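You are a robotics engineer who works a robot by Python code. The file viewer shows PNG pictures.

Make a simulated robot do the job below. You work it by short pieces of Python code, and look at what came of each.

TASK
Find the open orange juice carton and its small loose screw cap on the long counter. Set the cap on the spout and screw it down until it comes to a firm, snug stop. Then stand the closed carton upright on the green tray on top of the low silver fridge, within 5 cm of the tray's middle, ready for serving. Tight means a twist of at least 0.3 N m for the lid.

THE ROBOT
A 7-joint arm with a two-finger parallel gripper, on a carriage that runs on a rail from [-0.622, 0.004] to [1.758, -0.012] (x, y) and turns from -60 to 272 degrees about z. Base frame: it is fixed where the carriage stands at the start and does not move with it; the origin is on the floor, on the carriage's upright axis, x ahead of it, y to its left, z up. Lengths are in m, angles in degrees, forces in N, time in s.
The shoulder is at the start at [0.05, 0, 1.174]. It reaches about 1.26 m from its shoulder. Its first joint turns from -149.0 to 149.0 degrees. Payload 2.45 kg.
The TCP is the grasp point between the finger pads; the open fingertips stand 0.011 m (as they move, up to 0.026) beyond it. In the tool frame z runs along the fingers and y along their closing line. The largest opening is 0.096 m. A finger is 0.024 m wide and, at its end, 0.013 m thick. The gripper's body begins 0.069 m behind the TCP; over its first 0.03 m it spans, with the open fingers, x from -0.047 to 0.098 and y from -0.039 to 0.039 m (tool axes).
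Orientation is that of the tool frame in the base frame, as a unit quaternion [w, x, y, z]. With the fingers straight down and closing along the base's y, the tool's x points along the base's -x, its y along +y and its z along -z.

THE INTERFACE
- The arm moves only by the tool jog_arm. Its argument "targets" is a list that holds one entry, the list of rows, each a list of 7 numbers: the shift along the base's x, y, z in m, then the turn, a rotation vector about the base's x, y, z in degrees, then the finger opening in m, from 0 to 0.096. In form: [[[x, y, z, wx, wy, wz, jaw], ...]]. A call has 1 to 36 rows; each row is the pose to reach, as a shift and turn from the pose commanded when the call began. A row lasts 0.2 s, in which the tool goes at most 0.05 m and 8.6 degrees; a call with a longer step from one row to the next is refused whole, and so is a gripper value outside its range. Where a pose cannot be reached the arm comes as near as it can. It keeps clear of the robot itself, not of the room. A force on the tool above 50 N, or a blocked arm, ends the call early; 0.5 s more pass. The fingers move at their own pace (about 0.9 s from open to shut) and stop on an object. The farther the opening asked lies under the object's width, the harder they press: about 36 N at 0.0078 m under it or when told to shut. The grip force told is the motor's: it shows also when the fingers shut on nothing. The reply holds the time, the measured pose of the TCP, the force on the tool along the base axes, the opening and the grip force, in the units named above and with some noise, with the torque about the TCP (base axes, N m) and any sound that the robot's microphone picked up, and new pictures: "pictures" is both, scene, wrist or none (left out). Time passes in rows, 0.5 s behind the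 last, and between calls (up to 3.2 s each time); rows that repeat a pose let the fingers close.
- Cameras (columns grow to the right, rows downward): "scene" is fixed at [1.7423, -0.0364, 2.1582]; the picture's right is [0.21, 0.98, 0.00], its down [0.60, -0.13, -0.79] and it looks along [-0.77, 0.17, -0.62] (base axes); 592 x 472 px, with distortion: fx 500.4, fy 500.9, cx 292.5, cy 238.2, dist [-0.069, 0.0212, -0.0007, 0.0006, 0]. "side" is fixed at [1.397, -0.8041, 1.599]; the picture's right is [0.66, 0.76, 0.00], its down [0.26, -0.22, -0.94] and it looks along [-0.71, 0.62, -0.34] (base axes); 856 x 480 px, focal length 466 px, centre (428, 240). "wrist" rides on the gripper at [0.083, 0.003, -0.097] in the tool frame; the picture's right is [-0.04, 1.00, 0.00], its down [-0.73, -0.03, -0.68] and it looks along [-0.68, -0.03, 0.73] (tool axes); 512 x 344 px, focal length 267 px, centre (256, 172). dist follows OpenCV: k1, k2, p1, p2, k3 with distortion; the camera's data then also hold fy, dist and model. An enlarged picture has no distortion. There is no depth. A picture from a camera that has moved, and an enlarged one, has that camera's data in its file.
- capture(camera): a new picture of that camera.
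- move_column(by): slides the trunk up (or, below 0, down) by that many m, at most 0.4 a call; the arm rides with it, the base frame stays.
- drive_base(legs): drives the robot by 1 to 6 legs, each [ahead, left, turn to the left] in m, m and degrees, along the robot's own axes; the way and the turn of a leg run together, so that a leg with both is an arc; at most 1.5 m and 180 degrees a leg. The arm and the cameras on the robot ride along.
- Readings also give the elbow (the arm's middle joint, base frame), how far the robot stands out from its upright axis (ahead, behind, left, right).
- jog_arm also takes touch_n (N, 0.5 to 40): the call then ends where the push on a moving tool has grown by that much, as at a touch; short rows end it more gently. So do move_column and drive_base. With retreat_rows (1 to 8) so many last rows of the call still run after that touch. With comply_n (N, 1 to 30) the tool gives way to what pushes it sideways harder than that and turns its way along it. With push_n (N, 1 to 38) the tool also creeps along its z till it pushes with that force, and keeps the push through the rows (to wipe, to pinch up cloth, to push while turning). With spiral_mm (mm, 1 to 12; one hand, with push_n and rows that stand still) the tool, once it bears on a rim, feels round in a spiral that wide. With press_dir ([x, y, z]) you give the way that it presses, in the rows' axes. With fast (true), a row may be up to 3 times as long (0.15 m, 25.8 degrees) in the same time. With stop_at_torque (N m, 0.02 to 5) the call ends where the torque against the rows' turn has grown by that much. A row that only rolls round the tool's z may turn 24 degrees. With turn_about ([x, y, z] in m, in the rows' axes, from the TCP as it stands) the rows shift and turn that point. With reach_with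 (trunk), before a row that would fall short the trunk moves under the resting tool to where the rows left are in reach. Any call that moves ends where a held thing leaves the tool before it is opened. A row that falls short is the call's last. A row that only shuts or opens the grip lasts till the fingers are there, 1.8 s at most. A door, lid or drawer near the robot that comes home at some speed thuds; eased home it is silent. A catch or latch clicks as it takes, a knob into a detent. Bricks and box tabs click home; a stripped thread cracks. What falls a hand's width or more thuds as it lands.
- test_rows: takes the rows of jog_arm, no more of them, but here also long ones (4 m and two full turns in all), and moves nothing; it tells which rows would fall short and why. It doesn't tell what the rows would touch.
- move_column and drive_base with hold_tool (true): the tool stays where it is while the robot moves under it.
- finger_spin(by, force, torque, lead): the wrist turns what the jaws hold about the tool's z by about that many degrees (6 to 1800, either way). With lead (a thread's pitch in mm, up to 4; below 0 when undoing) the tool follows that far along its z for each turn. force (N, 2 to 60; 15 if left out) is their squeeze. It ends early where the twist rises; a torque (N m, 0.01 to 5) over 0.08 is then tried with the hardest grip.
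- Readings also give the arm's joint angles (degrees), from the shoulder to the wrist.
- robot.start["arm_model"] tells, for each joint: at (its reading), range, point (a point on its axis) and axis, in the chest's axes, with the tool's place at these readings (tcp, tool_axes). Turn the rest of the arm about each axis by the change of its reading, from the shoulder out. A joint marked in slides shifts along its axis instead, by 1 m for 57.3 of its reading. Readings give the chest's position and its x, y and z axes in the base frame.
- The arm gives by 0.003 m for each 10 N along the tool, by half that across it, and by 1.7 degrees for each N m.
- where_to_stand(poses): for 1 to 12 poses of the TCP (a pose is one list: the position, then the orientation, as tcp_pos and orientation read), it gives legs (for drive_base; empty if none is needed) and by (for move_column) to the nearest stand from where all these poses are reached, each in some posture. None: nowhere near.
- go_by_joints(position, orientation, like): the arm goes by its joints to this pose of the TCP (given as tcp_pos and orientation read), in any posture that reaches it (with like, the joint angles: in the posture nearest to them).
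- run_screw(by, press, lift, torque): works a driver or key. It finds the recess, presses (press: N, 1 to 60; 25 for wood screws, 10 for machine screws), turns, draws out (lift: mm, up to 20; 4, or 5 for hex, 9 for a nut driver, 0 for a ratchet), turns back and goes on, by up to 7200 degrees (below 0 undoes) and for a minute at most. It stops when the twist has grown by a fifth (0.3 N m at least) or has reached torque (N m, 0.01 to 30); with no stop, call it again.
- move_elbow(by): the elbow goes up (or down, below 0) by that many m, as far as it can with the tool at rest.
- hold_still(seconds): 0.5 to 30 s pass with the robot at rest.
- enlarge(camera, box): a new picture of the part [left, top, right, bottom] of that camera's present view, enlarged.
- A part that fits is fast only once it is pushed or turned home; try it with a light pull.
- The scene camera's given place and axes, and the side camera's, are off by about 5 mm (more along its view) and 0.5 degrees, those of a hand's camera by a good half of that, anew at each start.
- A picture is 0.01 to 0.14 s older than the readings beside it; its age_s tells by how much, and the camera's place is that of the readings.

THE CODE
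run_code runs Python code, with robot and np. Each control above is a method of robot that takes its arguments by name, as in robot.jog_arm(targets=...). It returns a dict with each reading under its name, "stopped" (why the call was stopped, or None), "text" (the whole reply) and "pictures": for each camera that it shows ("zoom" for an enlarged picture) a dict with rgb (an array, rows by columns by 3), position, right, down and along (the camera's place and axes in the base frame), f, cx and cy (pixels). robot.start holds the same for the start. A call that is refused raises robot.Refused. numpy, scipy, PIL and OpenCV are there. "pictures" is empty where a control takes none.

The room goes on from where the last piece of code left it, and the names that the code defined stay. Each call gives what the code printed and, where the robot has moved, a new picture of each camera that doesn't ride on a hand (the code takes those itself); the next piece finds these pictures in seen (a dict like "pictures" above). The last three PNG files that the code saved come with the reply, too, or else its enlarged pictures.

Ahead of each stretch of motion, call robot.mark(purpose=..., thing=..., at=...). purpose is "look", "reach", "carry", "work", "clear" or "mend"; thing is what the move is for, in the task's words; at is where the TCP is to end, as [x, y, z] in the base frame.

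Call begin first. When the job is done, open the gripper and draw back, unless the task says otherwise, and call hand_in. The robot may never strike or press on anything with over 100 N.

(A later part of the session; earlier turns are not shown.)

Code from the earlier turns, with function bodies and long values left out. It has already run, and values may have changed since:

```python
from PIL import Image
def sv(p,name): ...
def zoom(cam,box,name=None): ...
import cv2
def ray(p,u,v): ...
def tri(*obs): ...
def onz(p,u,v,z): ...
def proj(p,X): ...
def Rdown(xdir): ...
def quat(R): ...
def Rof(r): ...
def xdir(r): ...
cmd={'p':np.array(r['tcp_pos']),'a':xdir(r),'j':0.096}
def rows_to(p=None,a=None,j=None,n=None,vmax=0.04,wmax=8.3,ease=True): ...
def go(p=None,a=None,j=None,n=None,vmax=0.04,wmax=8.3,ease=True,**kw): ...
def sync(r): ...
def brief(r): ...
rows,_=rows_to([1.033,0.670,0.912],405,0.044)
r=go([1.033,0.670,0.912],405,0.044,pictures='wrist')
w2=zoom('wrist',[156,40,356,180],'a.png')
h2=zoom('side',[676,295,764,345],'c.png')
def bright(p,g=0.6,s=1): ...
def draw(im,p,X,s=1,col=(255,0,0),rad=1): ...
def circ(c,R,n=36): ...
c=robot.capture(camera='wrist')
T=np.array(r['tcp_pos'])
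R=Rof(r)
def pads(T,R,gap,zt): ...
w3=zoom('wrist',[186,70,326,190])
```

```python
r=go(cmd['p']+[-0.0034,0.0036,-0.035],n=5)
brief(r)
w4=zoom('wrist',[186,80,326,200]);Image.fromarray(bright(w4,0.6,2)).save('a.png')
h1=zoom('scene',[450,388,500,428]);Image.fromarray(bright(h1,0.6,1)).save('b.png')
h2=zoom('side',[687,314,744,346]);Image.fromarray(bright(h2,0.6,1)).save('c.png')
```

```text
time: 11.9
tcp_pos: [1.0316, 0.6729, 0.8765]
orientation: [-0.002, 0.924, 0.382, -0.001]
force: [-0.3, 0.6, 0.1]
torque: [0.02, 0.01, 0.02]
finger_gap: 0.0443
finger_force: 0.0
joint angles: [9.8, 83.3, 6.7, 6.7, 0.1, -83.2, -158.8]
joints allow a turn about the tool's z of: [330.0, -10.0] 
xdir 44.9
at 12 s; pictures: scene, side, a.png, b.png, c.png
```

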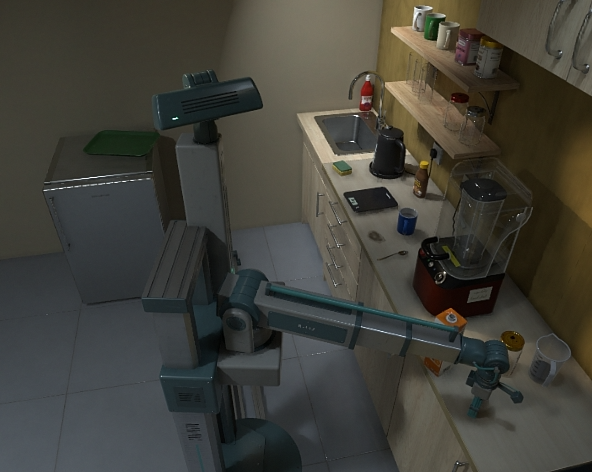

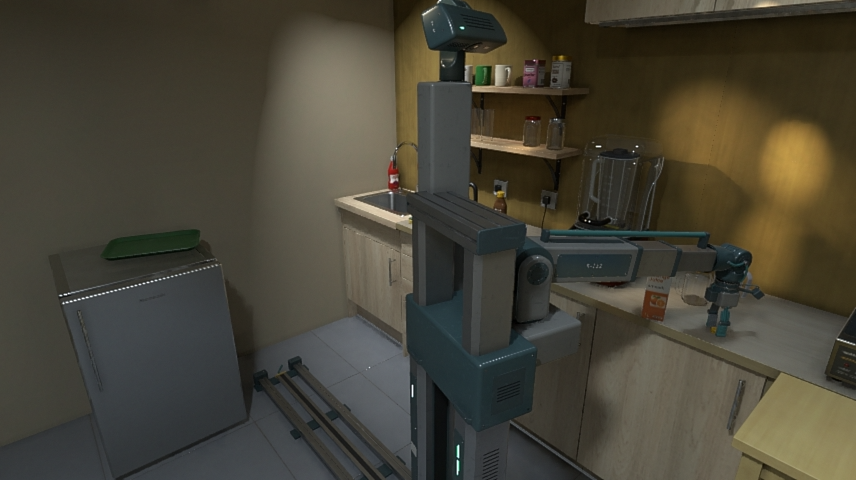

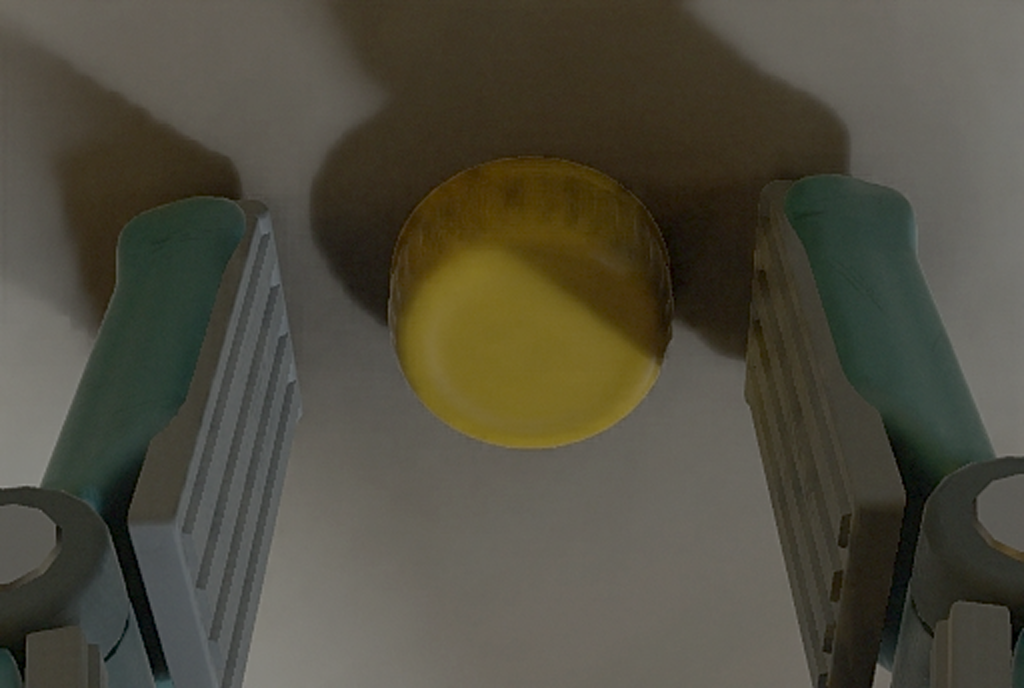

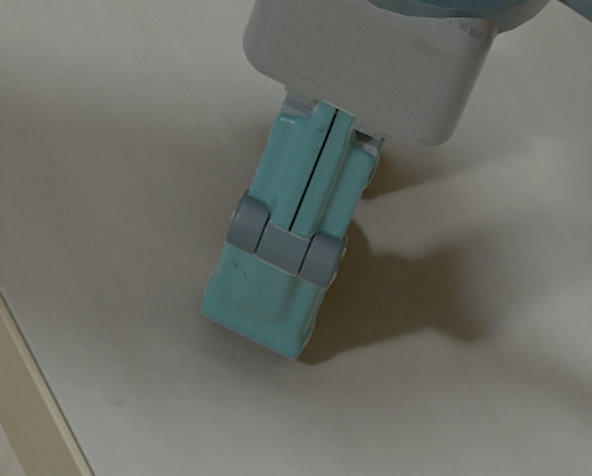

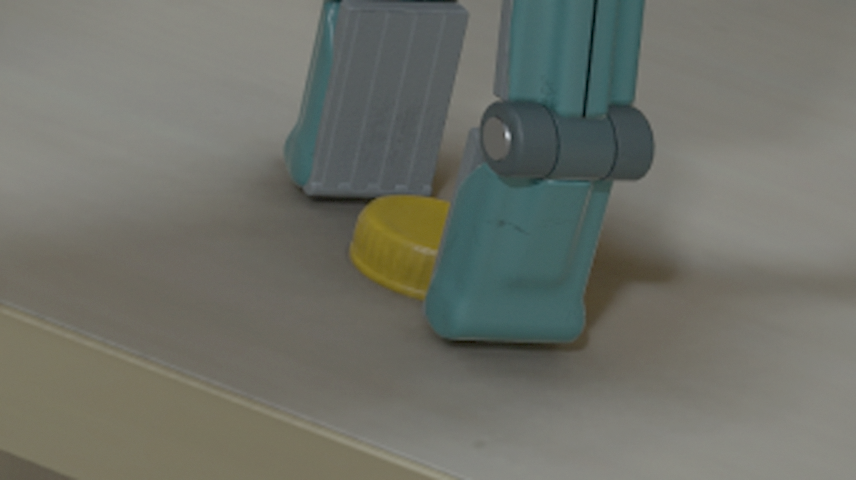

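```python
d=[0.0011,0.0,0.0005]
r=robot.jog_arm(targets=[[d+[0,0,0,0.034],d+[0,0,0,0.017]]]);cmd['p']=cmd['p']+d;cmd['j']=0.017
brief(r);r_grip=r
w5=zoom('wrist',[186,80,326,200]);Image.fromarray(bright(w5,0.6,2)).save('a.png')
h2=zoom('side',[687,314,744,346]);Image.fromarray(bright(h2,0.6,1)).save('c.png')
```

```text
time: 12.8
tcp_pos: [1.0344, 0.674, 0.8774]
orientation: [-0.002, 0.924, 0.382, -0.001]
force: [-0.6, -0.1, 0.1]
torque: [0.0, 0.06, 0.0]
finger_gap: 0.027
finger_force: 31.0
joint angles: [9.9, 83.3, 6.7, 6.7, 0.1, -83.2, -158.8]
joints allow a turn about the tool's z of: [330.0, -10.0] 
xdir 44.9
at 13 s; pictures: scene, side, a.png, c.png
```

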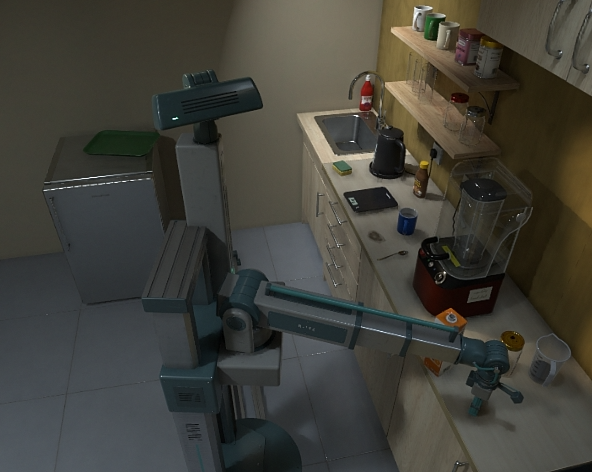

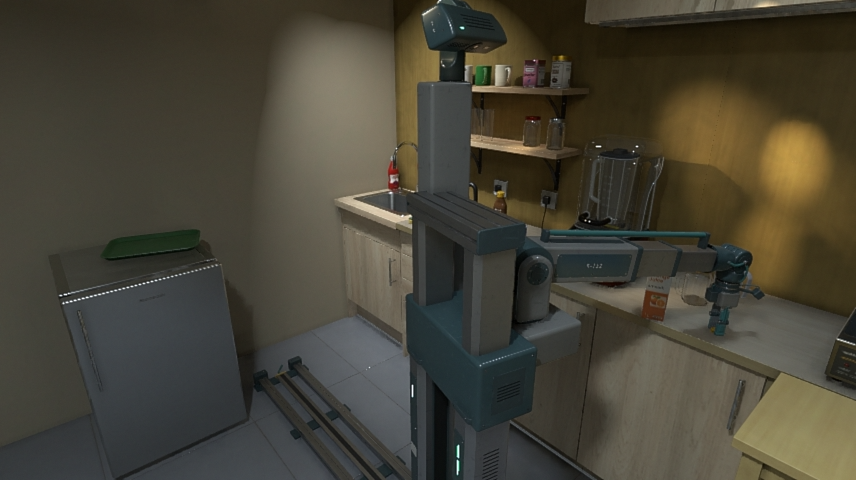

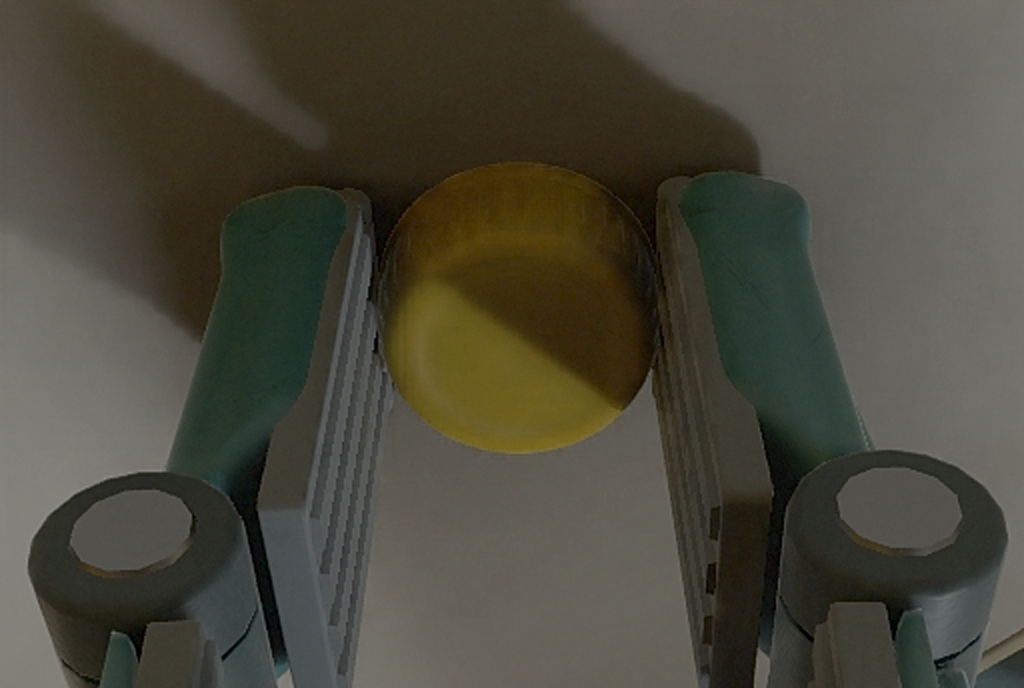

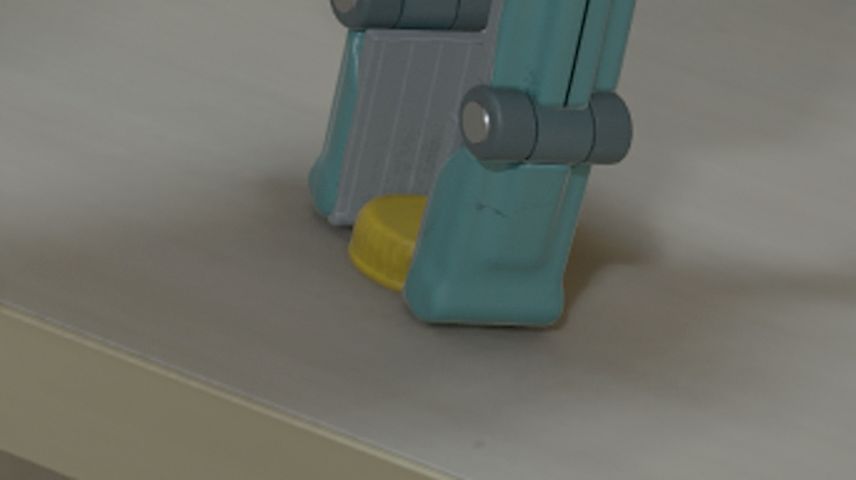

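```python
def bez(ctrl,a=None,j=None,n=12,test=False,**kw):
    from math import comb
    P=np.array([cmd['p']]+[np.array(c,float) for c in ctrl]);m=len(P)-1
    t=np.linspace(0,1,400);B=sum(comb(m,i)*(t**i*(1-t)**(m-i))[:,None]*P[i] for i in range(m+1))
    L=np.r_[0,np.cumsum(np.linalg.norm(np.diff(B,axis=0),axis=1))]
    w=np.ones(n);w[0]=0.35;w[1]=0.75;w[-1]=0.3;w[-2]=0.7;s=np.cumsum(w/w.sum())
    a=cmd['a'] if a is None else a;j=cmd['j'] if j is None else j
    rows=[[float(np.interp(x*L[-1],L,B[:,k])-P[0][k]) for k in range(3)]+[0,0,float((a-cmd['a'])*x),j] for x in s]
    if test: return robot.test_rows(targets=[rows])
    r=robot.jog_arm(targets=[rows],**kw);cmd.update(p=P[-1],a=a,j=j)
    if r['stopped']: sync(r)
    return r
robot.mark(purpose='carry',thing='screw cap',at=[0.859,0.636,1.105])
r=bez([[1.03,0.673,1.12],[0.95,0.655,1.19],[0.8572,0.636,1.128]],a=425,j=0.0,n=14)
brief(r);r_hov=r
w6=zoom('wrist',[166,40,346,180]);Image.fromarray(bright(w6,0.6,2)).save('a.png')
k1=zoom('scene',[425,290,485,338]);Image.fromarray(bright(k1,0.6,2)).save('b.png')
k2=zoom('side',[635,226,699,262]);Image.fromarray(bright(k2,0.6,1)).save('c.png')
```

```text
time: 16.2
tcp_pos: [0.8589, 0.636, 1.1279]
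orientation: [-0.001, 0.844, 0.537, -0.001]
force: [-0.4, -0.2, 0.8]
torque: [0.0, 0.01, 0.03]
finger_gap: 0.027
finger_force: 31.4
joint angles: [-3.8, 105.9, 4.7, 4.7, 0.2, -105.8, -165.2]
joints allow a turn about the tool's z of: [330.0, 0.0] 
xdir 64.9
at 16 s; pictures: scene, side, a.png, b.png, c.png
```

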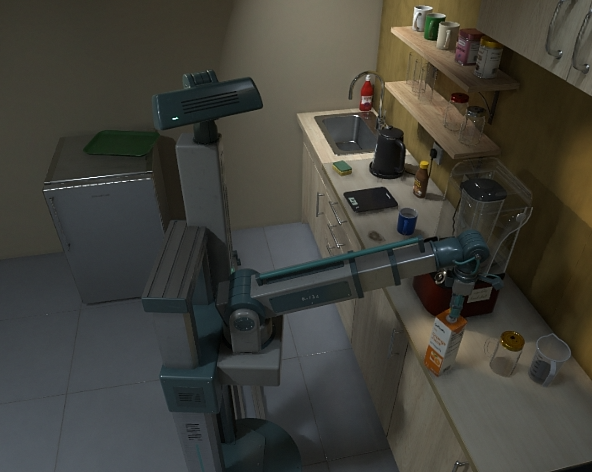

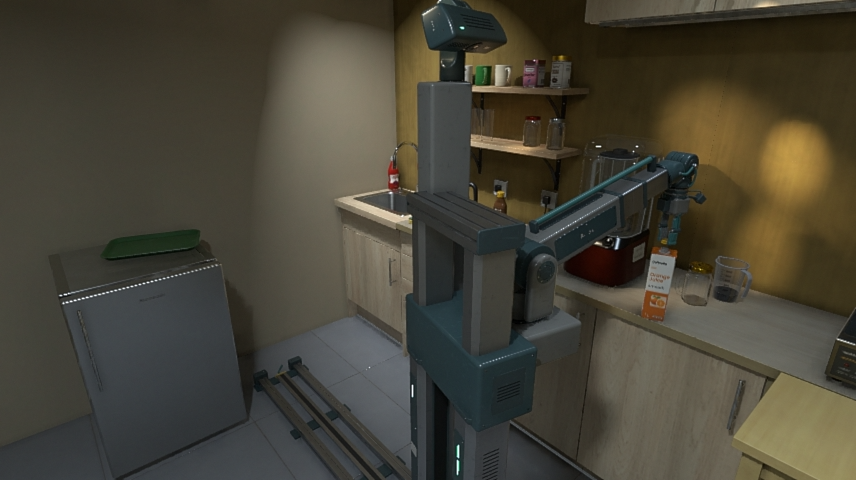

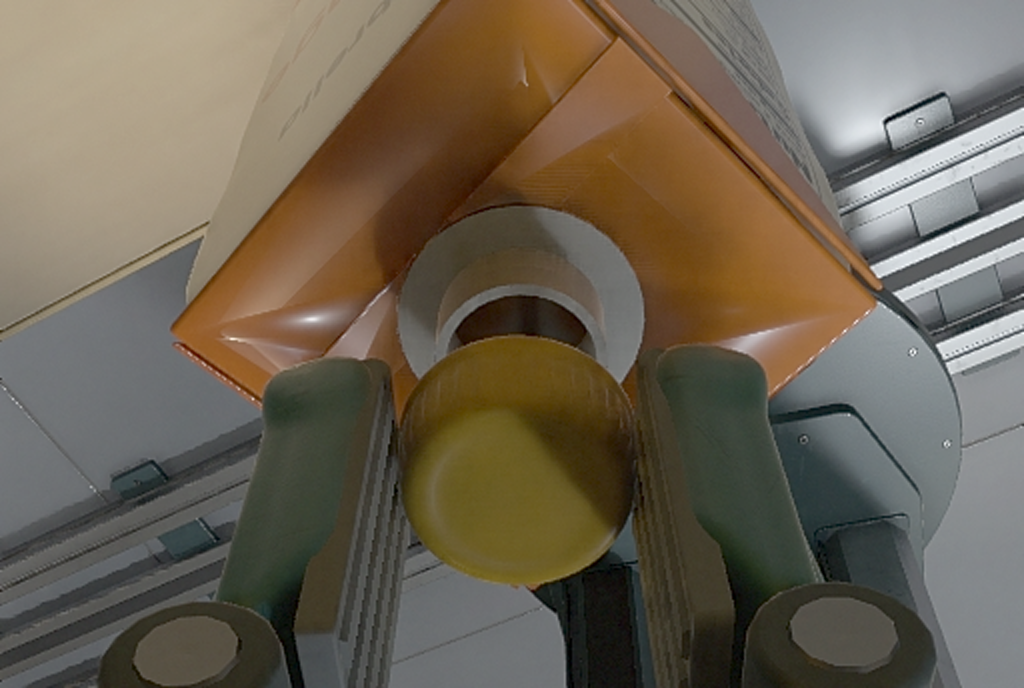

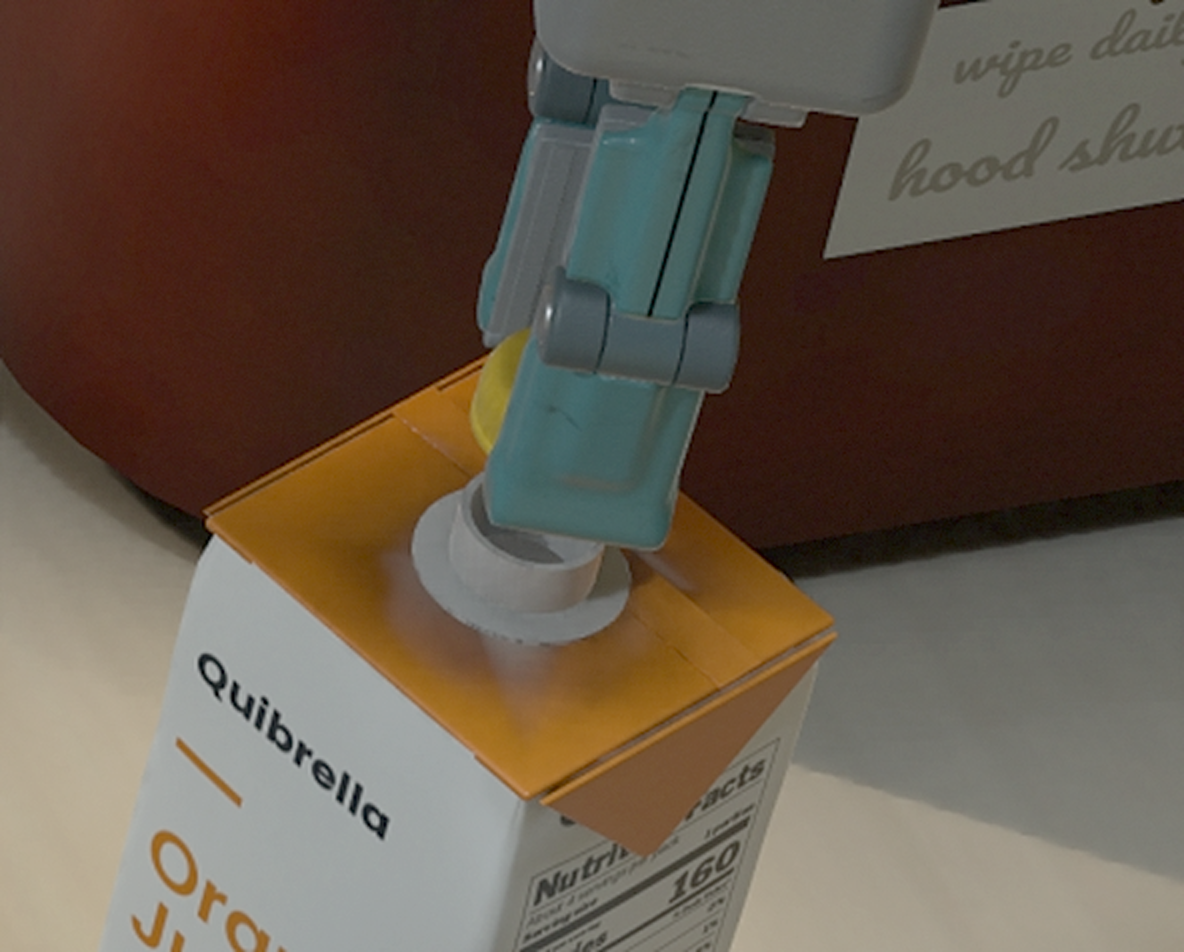

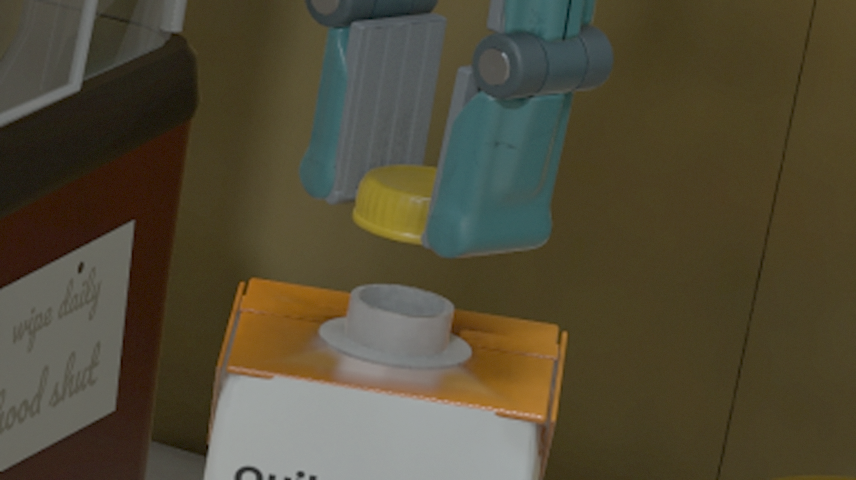

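```python
from scipy.optimize import least_squares
def cdist(p,c,R,pts):
    P=proj(p,circ(c,R,720));cen=P.mean(0);out=[]
    for q in np.array(pts,float):
        dd=np.linalg.norm(P-q,axis=1);i=dd.argmin();t=P[(i+1)%720]-P[i-1];nrm=np.array([t[1],-t[0]]);nrm/=np.linalg.norm(nrm)
        out.append((q-P[i])@nrm)
    depth=(np.array(c)-p['position'])@p['along']
    return np.array(out)*depth/p['f']*1000
def fit(obs,c0,R0,fixR=False):
    f=lambda x:np.concatenate([cdist(p,x[:3],R0 if fixR else x[3],pts) for p,pts in obs])
    s=least_squares(f,list(c0)+([] if fixR else [R0]),x_scale=0.001,diff_step=1e-5);return s.x,np.abs(s.fun).max()
H=lambda L:(np.array(L,float)-0.5)/2
fl=fit([(w6,H([(520,205),(398,312),(644,315),(430,241),(610,239)])),(k1,H([(412,548),(631,580),(540,643),(450,612)])),(k2,[(319,333),(472,352),(420,368),(360,358)])],[0.861,0.633,1.0725],0.016)
sp=fit([(w6,H([(520,284),(437,350),(606,350),(470,300),(572,298)])),(k1,H([(461,500),(540,572),(603,547)])),(k2,[(349,295),(455,306),(390,284)])],[0.861,0.633,1.0826],0.011)
cp=fit([(w6,H([(518,335),(440,361),(596,361),(404,410),(631,410)])),(k1,H([(471,412),(485,452)])),(k2,[(353,218),(375,235),(420,244)])],[0.861,0.633,1.10],0.0136)
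print(fl,sp,cp,sep='\n')
print(sp[0]-cp[0],fl[0]-cp[0])
# without the wrist camera / wrist only with z gap
for nm,sel in (('fixed',[1,2]),('wrist+side',[0,2])):
    A=[(w6,H([(520,205),(398,312),(644,315),(430,241),(610,239)])),(k1,H([(412,548),(631,580),(540,643),(450,612)])),(k2,[(319,333),(472,352),(420,368),(360,358)])]
    B=[(w6,H([(518,335),(440,361),(596,361),(404,410),(631,410)])),(k1,H([(471,412),(485,452)])),(k2,[(353,218),(375,235),(420,244)])]
    a=fit([A[i] for i in sel],fl[0][:3],fl[0][3],True);b=fit([B[i] for i in sel],cp[0][:3],0.0136,True)
    print(nm,a,b,a[0]-b[0])
```

```text
(array([0.8603, 0.633 , 1.0721, 0.0159]), np.float64(1.589402146349429))
(array([0.8604, 0.633 , 1.0826, 0.0107]), np.float64(1.5688970582706279))
(array([0.8596, 0.6338, 1.1004, 0.0129]), np.float64(0.9576559879536621))
[ 0.0007 -0.0009 -0.0179 -0.0022] [ 0.0007 -0.0008 -0.0284  0.003 ]
fixed (array([0.8614, 0.6329, 1.072 ]), np.float64(0.6094731256813963)) (array([0.8614, 0.6338, 1.1006]), np.float64(0.27637588081293046)) [ 0.0001 -0.0009 -0.0286]
wrist+side (array([0.8601, 0.633 , 1.0722]), np.float64(1.7375742764381235)) (array([0.8593, 0.6334, 1.1011]), np.float64(1.1500994881973656)) [ 0.0008 -0.0005 -0.0289]
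at 16 s; pictures: none, as the robot has not moved
```

```python
zs=[-0.005,-0.010,-0.014,-0.016]+list(np.arange(-0.017,-0.0281,-0.001))
rows=[[0.0005,-0.0008,float(z),0,0,0,0.0] for z in zs]
r=robot.jog_arm(targets=[rows],touch_n=4)
brief(r);r_touch=r
def look3():
    global w6,k1,k2
    w6=zoom('wrist',[166,40,346,180]);Image.fromarray(bright(w6,0.6,2)).save('a.png')
    k1=zoom('scene',[425,290,485,338]);Image.fromarray(bright(k1,0.6,1)).save('b.png')
    k2=zoom('side',[635,226,699,262]);Image.fromarray(bright(k2,0.6,1)).save('c.png')
look3()
```

```text
time: 19.0
tcp_pos: [0.8589, 0.6339, 1.1054]
orientation: [0.0, 0.843, 0.538, -0.002]
force: [-0.9, -0.8, -0.4]
torque: [-0.01, -0.04, -0.01]
finger_gap: 0.027
finger_force: 30.6
joint angles: [-3.8, 103.8, 4.5, 4.5, 0.2, -103.8, -165.3]
joints allow a turn about the tool's z of: [330.0, 0.0]
stopped in row 12: the force on the tool changed by as much as was asked; the commanded pose now lies on the row's line, as far along as the tool got 
xdir 65.1
at 19 s; pictures: scene, side, a.png, b.png, c.png
```

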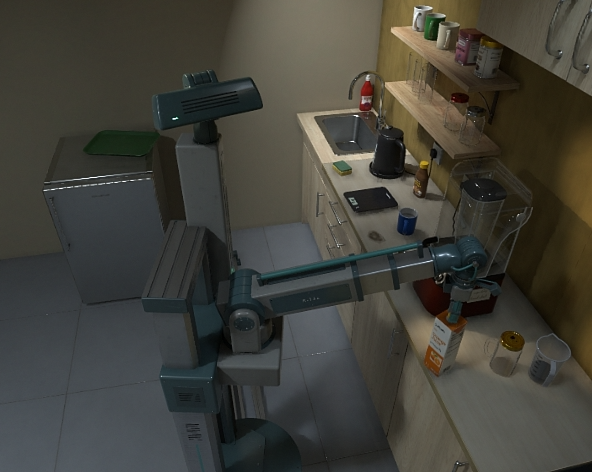

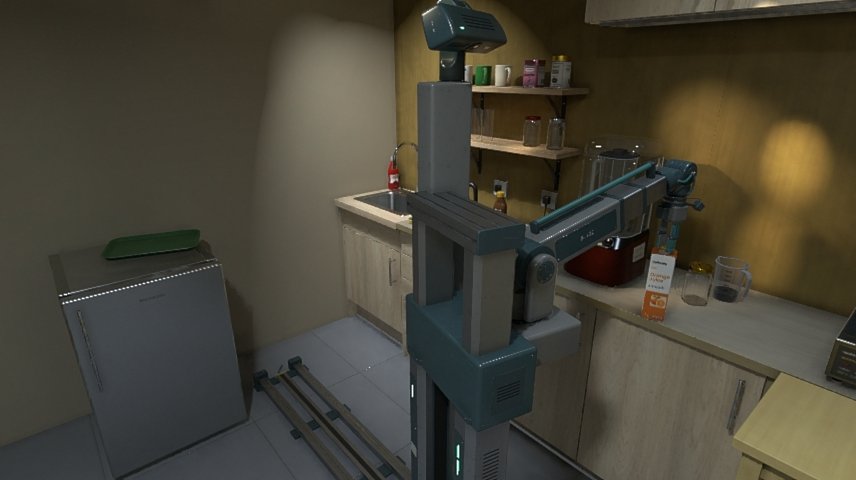

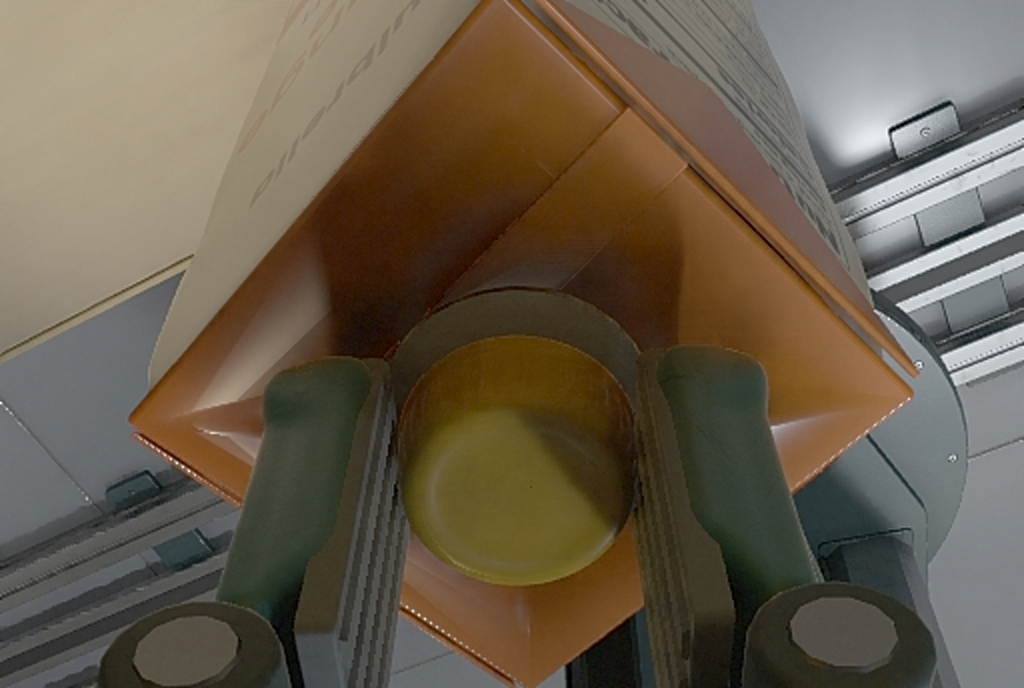

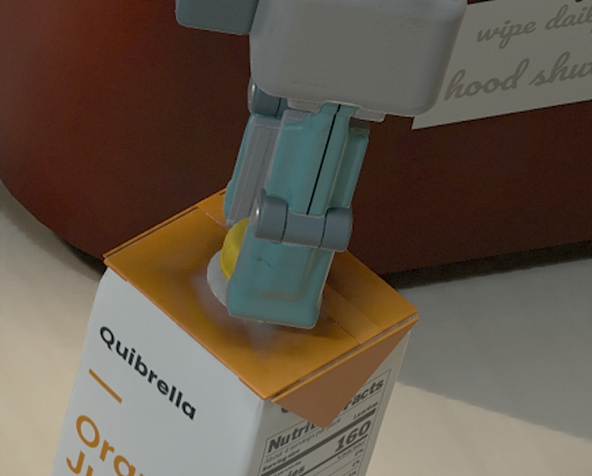

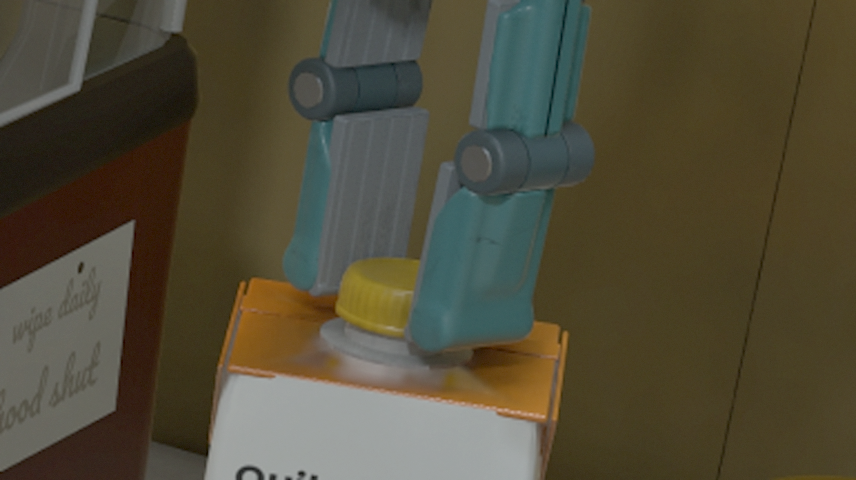

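```python
robot.mark(purpose='work',thing='screw cap',at=[0.859,0.635,1.101])
ang=[6,18]+list(np.linspace(35,315,17))+[324]
rows=[[0,0,0,0,0,-float(a),0.0] for a in ang]
print(robot.test_rows(targets=[rows])['text'])
r=robot.jog_arm(targets=[rows],push_n=8,stop_at_torque=0.16)
brief(r);look3()
```

```text
every row is in reach
time: 23.1
tcp_pos: [0.86, 0.6359, 1.1031]
orientation: [0.0, 0.173, 0.985, -0.001]
force: [0.2, 0.2, -0.5]
torque: [0.02, 0.04, -0.09]
finger_gap: 0.027
finger_force: 30.8
joint angles: [-3.8, 103.6, 4.6, 4.6, 0.0, -103.7, 99.6]
joints allow a turn about the tool's z of: [70.0, -270.0]
stopped in row 18: the torque grew by the amount asked; the commanded pose is now the measured one 
xdir 160.1
at 23 s; pictures: scene, side, a.png, b.png, c.png
```

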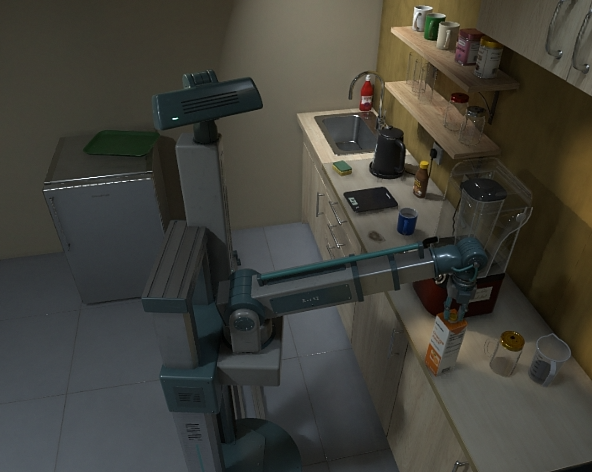

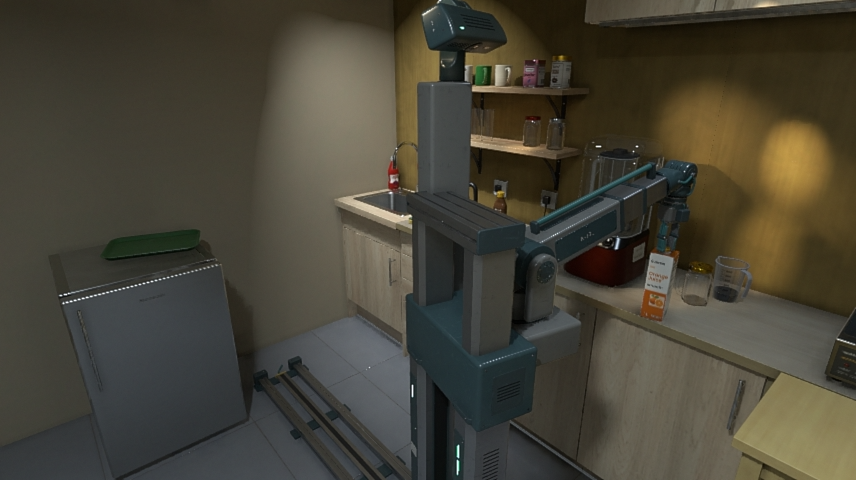

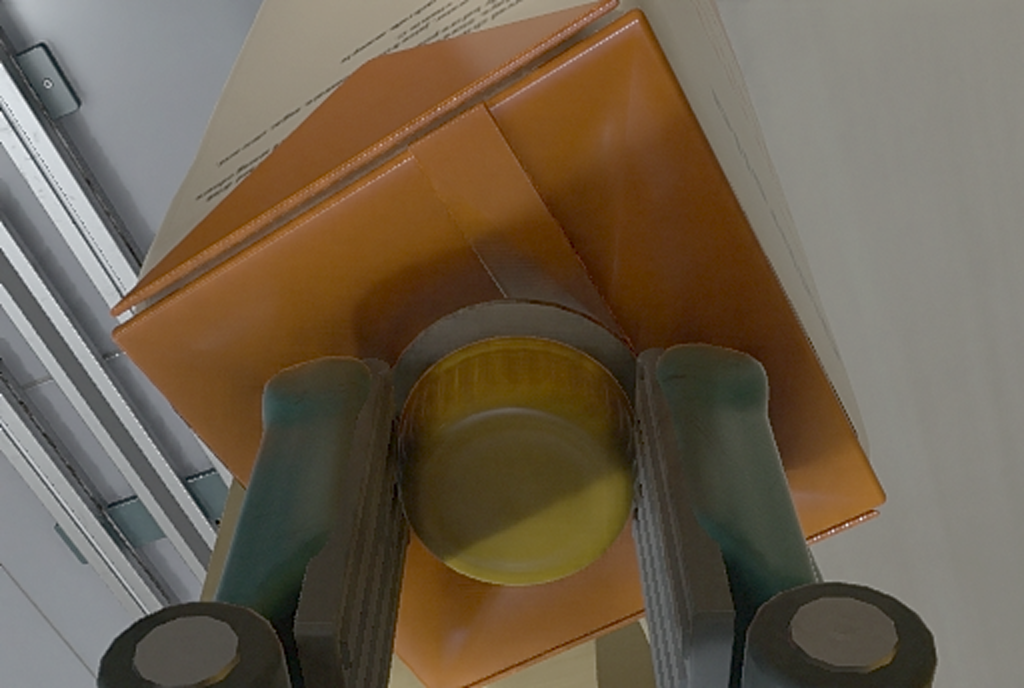

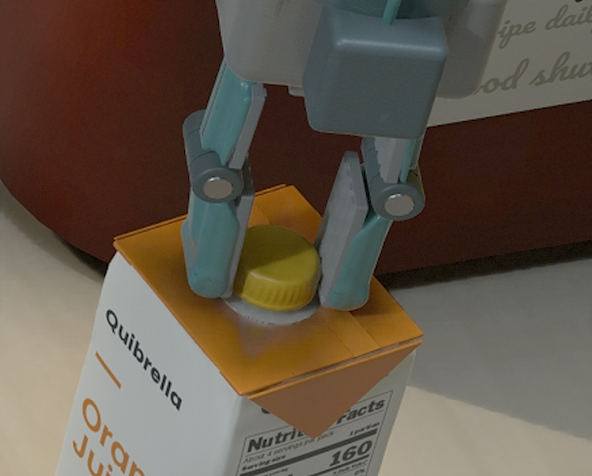

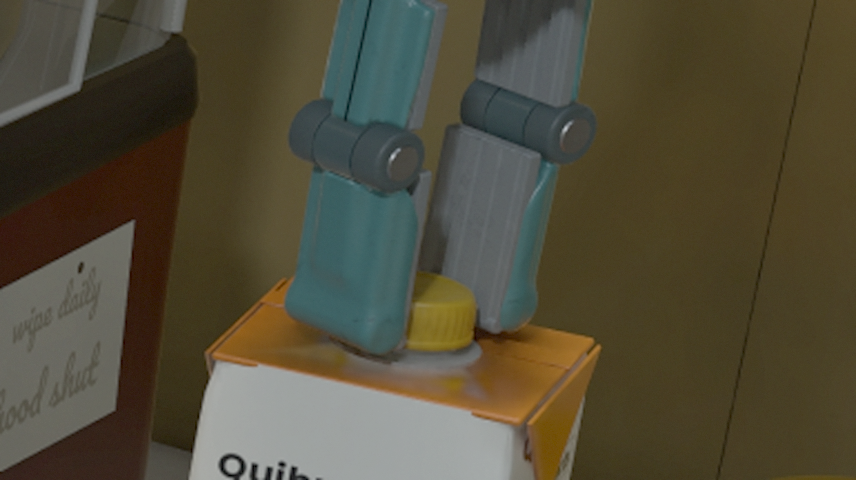

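```python
w_before=w6;k1_before=k1
rows=[[0,0,0,0,0,0,0.0]]*4+[[0,0,0,0,0,-float(a),0.0] for a in np.arange(2,45,2)]
r=robot.jog_arm(targets=[rows],push_n=28,stop_at_torque=0.48)
brief(r);look3()
```

```text
time: 31.4
tcp_pos: [0.8587, 0.6348, 1.0972]
orientation: [0.0, 0.5, 0.866, -0.001]
force: [-0.1, -0.7, 1.5]
torque: [-0.09, -0.01, -0.05]
finger_gap: 0.027
finger_force: 29.6
joint angles: [-3.9, 103.1, 4.5, 4.5, 0.1, -103.2, 139.9]
joints allow a turn about the tool's z of: [30.0, -310.0]
stopped in row 26: the torque grew by the amount asked; the commanded pose is now the measured one 
xdir 120.0
at 31 s; pictures: scene, side, a.png, b.png, c.png
```

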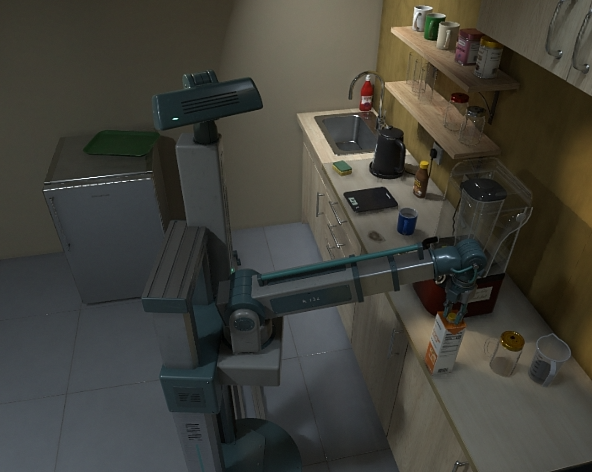

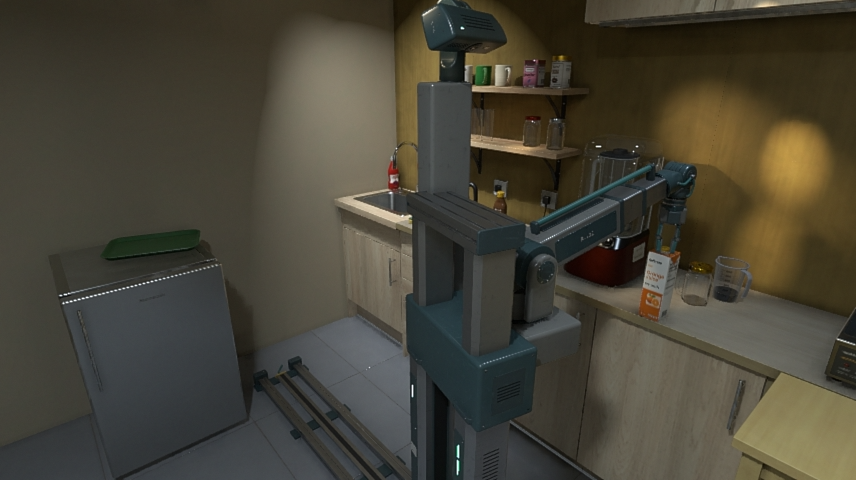

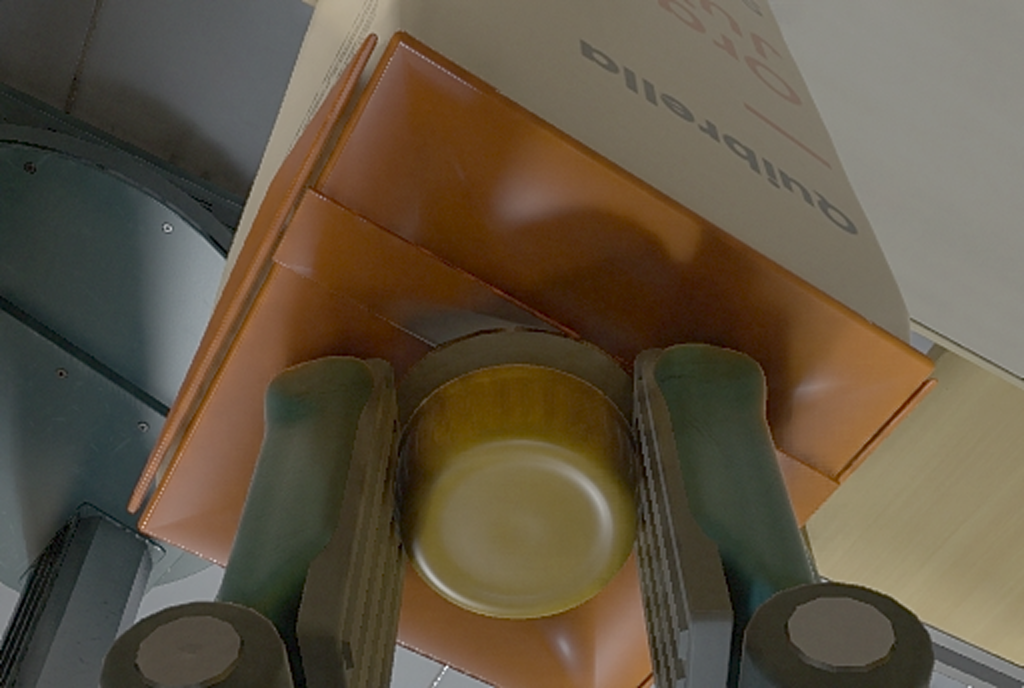

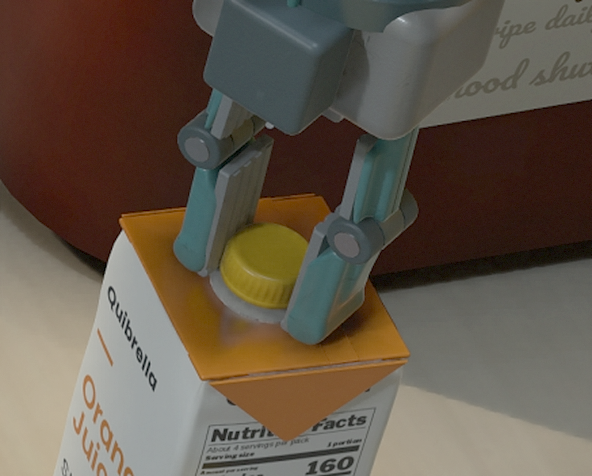

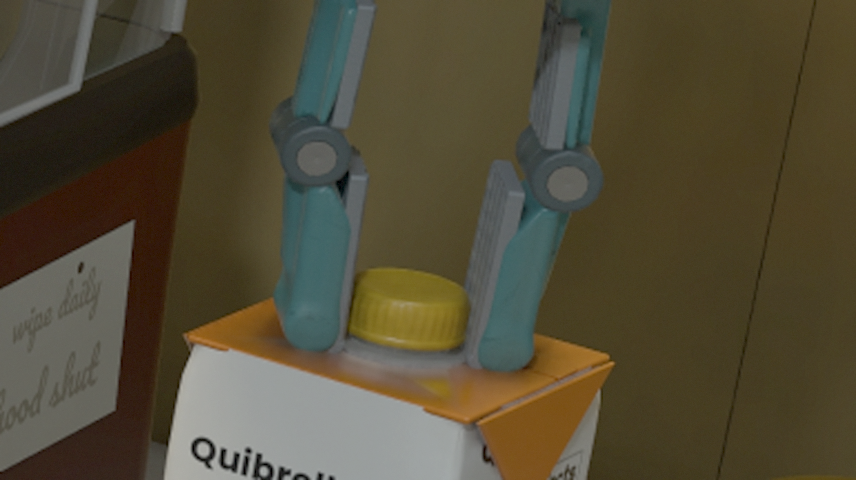

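```python
def yaw(p,pts,z=1.0705):
    P=np.array([onz(p,*q,z) for q in pts]) # FL,FR,BR,BL
    e=(P[1]-P[0])+(P[2]-P[3]);f=(P[3]-P[0])+(P[2]-P[1])
    return np.degrees(np.arctan2(e[1],e[0])),np.degrees(np.arctan2(f[1],f[0]))-90,P.mean(0),np.linalg.norm(e)/2,np.linalg.norm(f)/2
print(yaw(k1,[(105,262),(264,399),(416,311),(257,176)]))
print(yaw(k1,[(114,243),(241,396),(423,339),(291,185)]))
print(yaw(k1,[(120,218),(201,380),(409,353),(321,195)]))
q1=zoom('wrist',[221,108,291,170]);Image.fromarray(bright(q1,0.55,2)).save('a.png')
q2=zoom('side',[648,238,680,256]);Image.fromarray(bright(q2,0.6,1)).save('b.png')
q3=zoom('scene',[405,295,485,385]);Image.fromarray(bright(q3,0.6,2)).save('c.png')
```

```text
(np.float64(19.51507428365826), np.float64(20.54795696996422), array([0.8608, 0.6332, 1.0705]), np.float64(0.06523690323281603), np.float64(0.06557540664685198))
(np.float64(8.354350541665353), np.float64(8.979402589284646), array([0.8626, 0.6345, 1.0705]), np.float64(0.06678407132992706), np.float64(0.06480825441934741))
(np.float64(-4.199599213978025), np.float64(-3.2837076205344005), array([0.8607, 0.634 , 1.0705]), np.float64(0.06592622698674355), np.float64(0.06550672980354039))
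at 31 s; pictures: a.png, b.png, c.png
```

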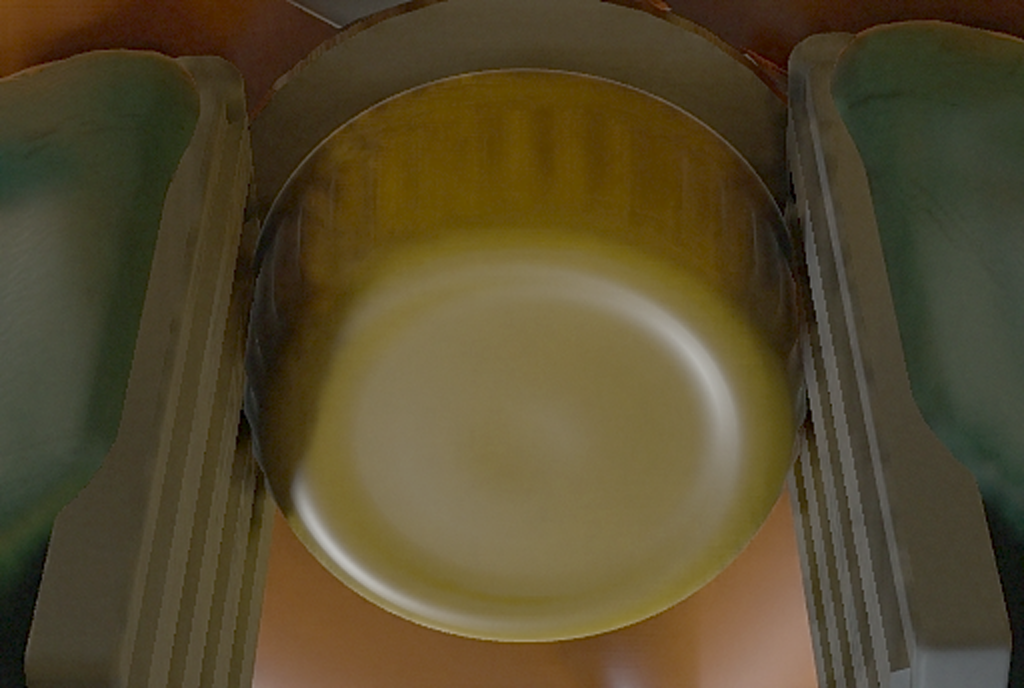

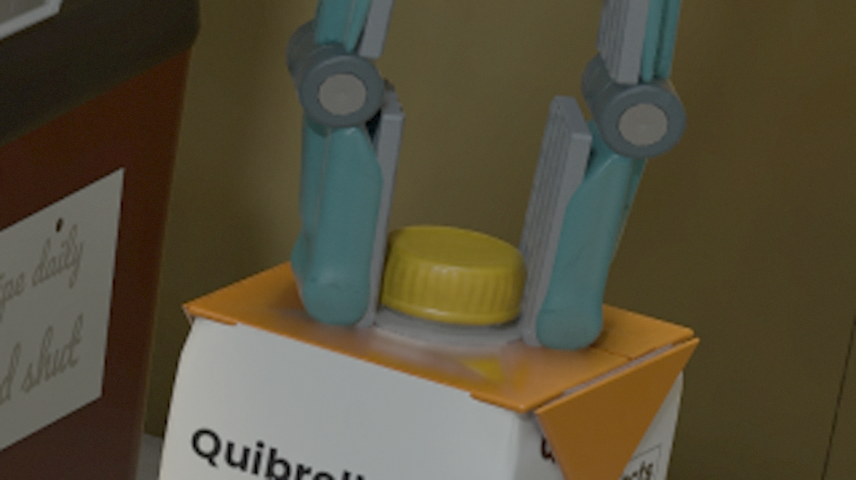

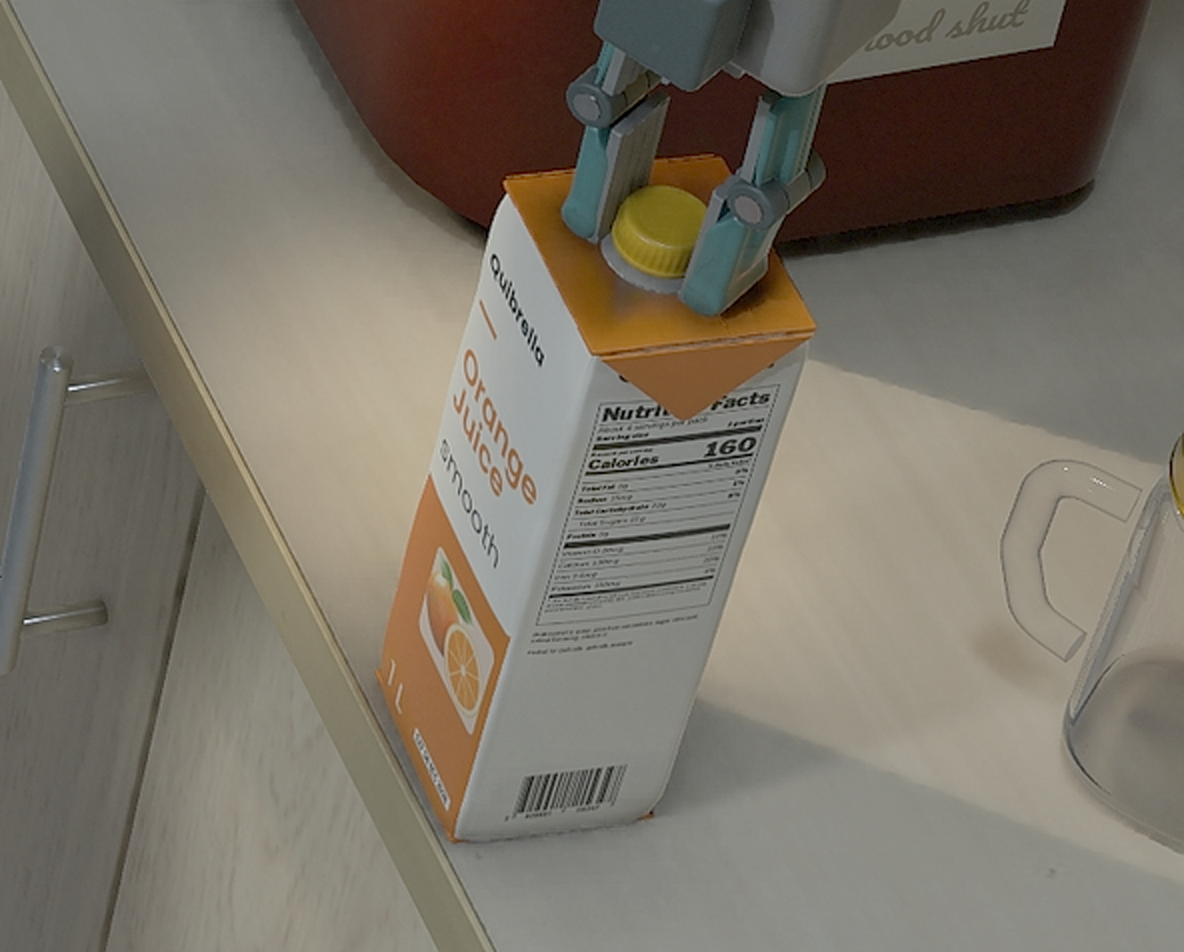

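```python
robot.mark(purpose='mend',thing='screw cap',at=[0.859,0.635,1.104])
rows=[[0,0,0,0,0,0,0.037],[0,0,0.003,0,0,0,0.037],[0,0,0.007,0,0,7,0.037],[0,0,0.007,0,0,28,0.037],[0,0,0.007,0,0,50,0.037],[0,0,0.007,0,0,64,0.037]]
r=robot.jog_arm(targets=[rows]);brief(r)
r=robot.jog_arm(targets=[[[0,0,0,0,0,0,0.0]]]);brief(r);look3()
w_before=w6;k1_before=k1
```

```text
time: 33.6
tcp_pos: [0.8596, 0.6363, 1.1031]
orientation: [0.0, -0.036, 0.999, -0.001]
force: [0.8, -0.4, 0.0]
torque: [0.0, 0.01, 0.02]
finger_gap: 0.0366
finger_force: 0.0
joint angles: [-3.9, 103.6, 4.6, 4.6, 0.0, -103.6, 75.8]
joints allow a turn about the tool's z of: [90.0, -240.0] 
xdir 184.1
time: 34.4
tcp_pos: [0.8597, 0.636, 1.1033]
orientation: [0.0, -0.036, 0.999, -0.001]
force: [0.3, -1.8, -0.2]
mean force: [0.04, -0.78, -0.01]
torque: [-0.01, -0.04, -0.01]
finger_gap: 0.0273
finger_force: 35.9
joint angles: [-3.9, 103.7, 4.6, 4.6, 0.0, -103.7, 75.8]
joints allow a turn about the tool's z of: [90.0, -240.0] 
xdir 184.1
at 34 s; pictures: scene, side, a.png, b.png, c.png
```

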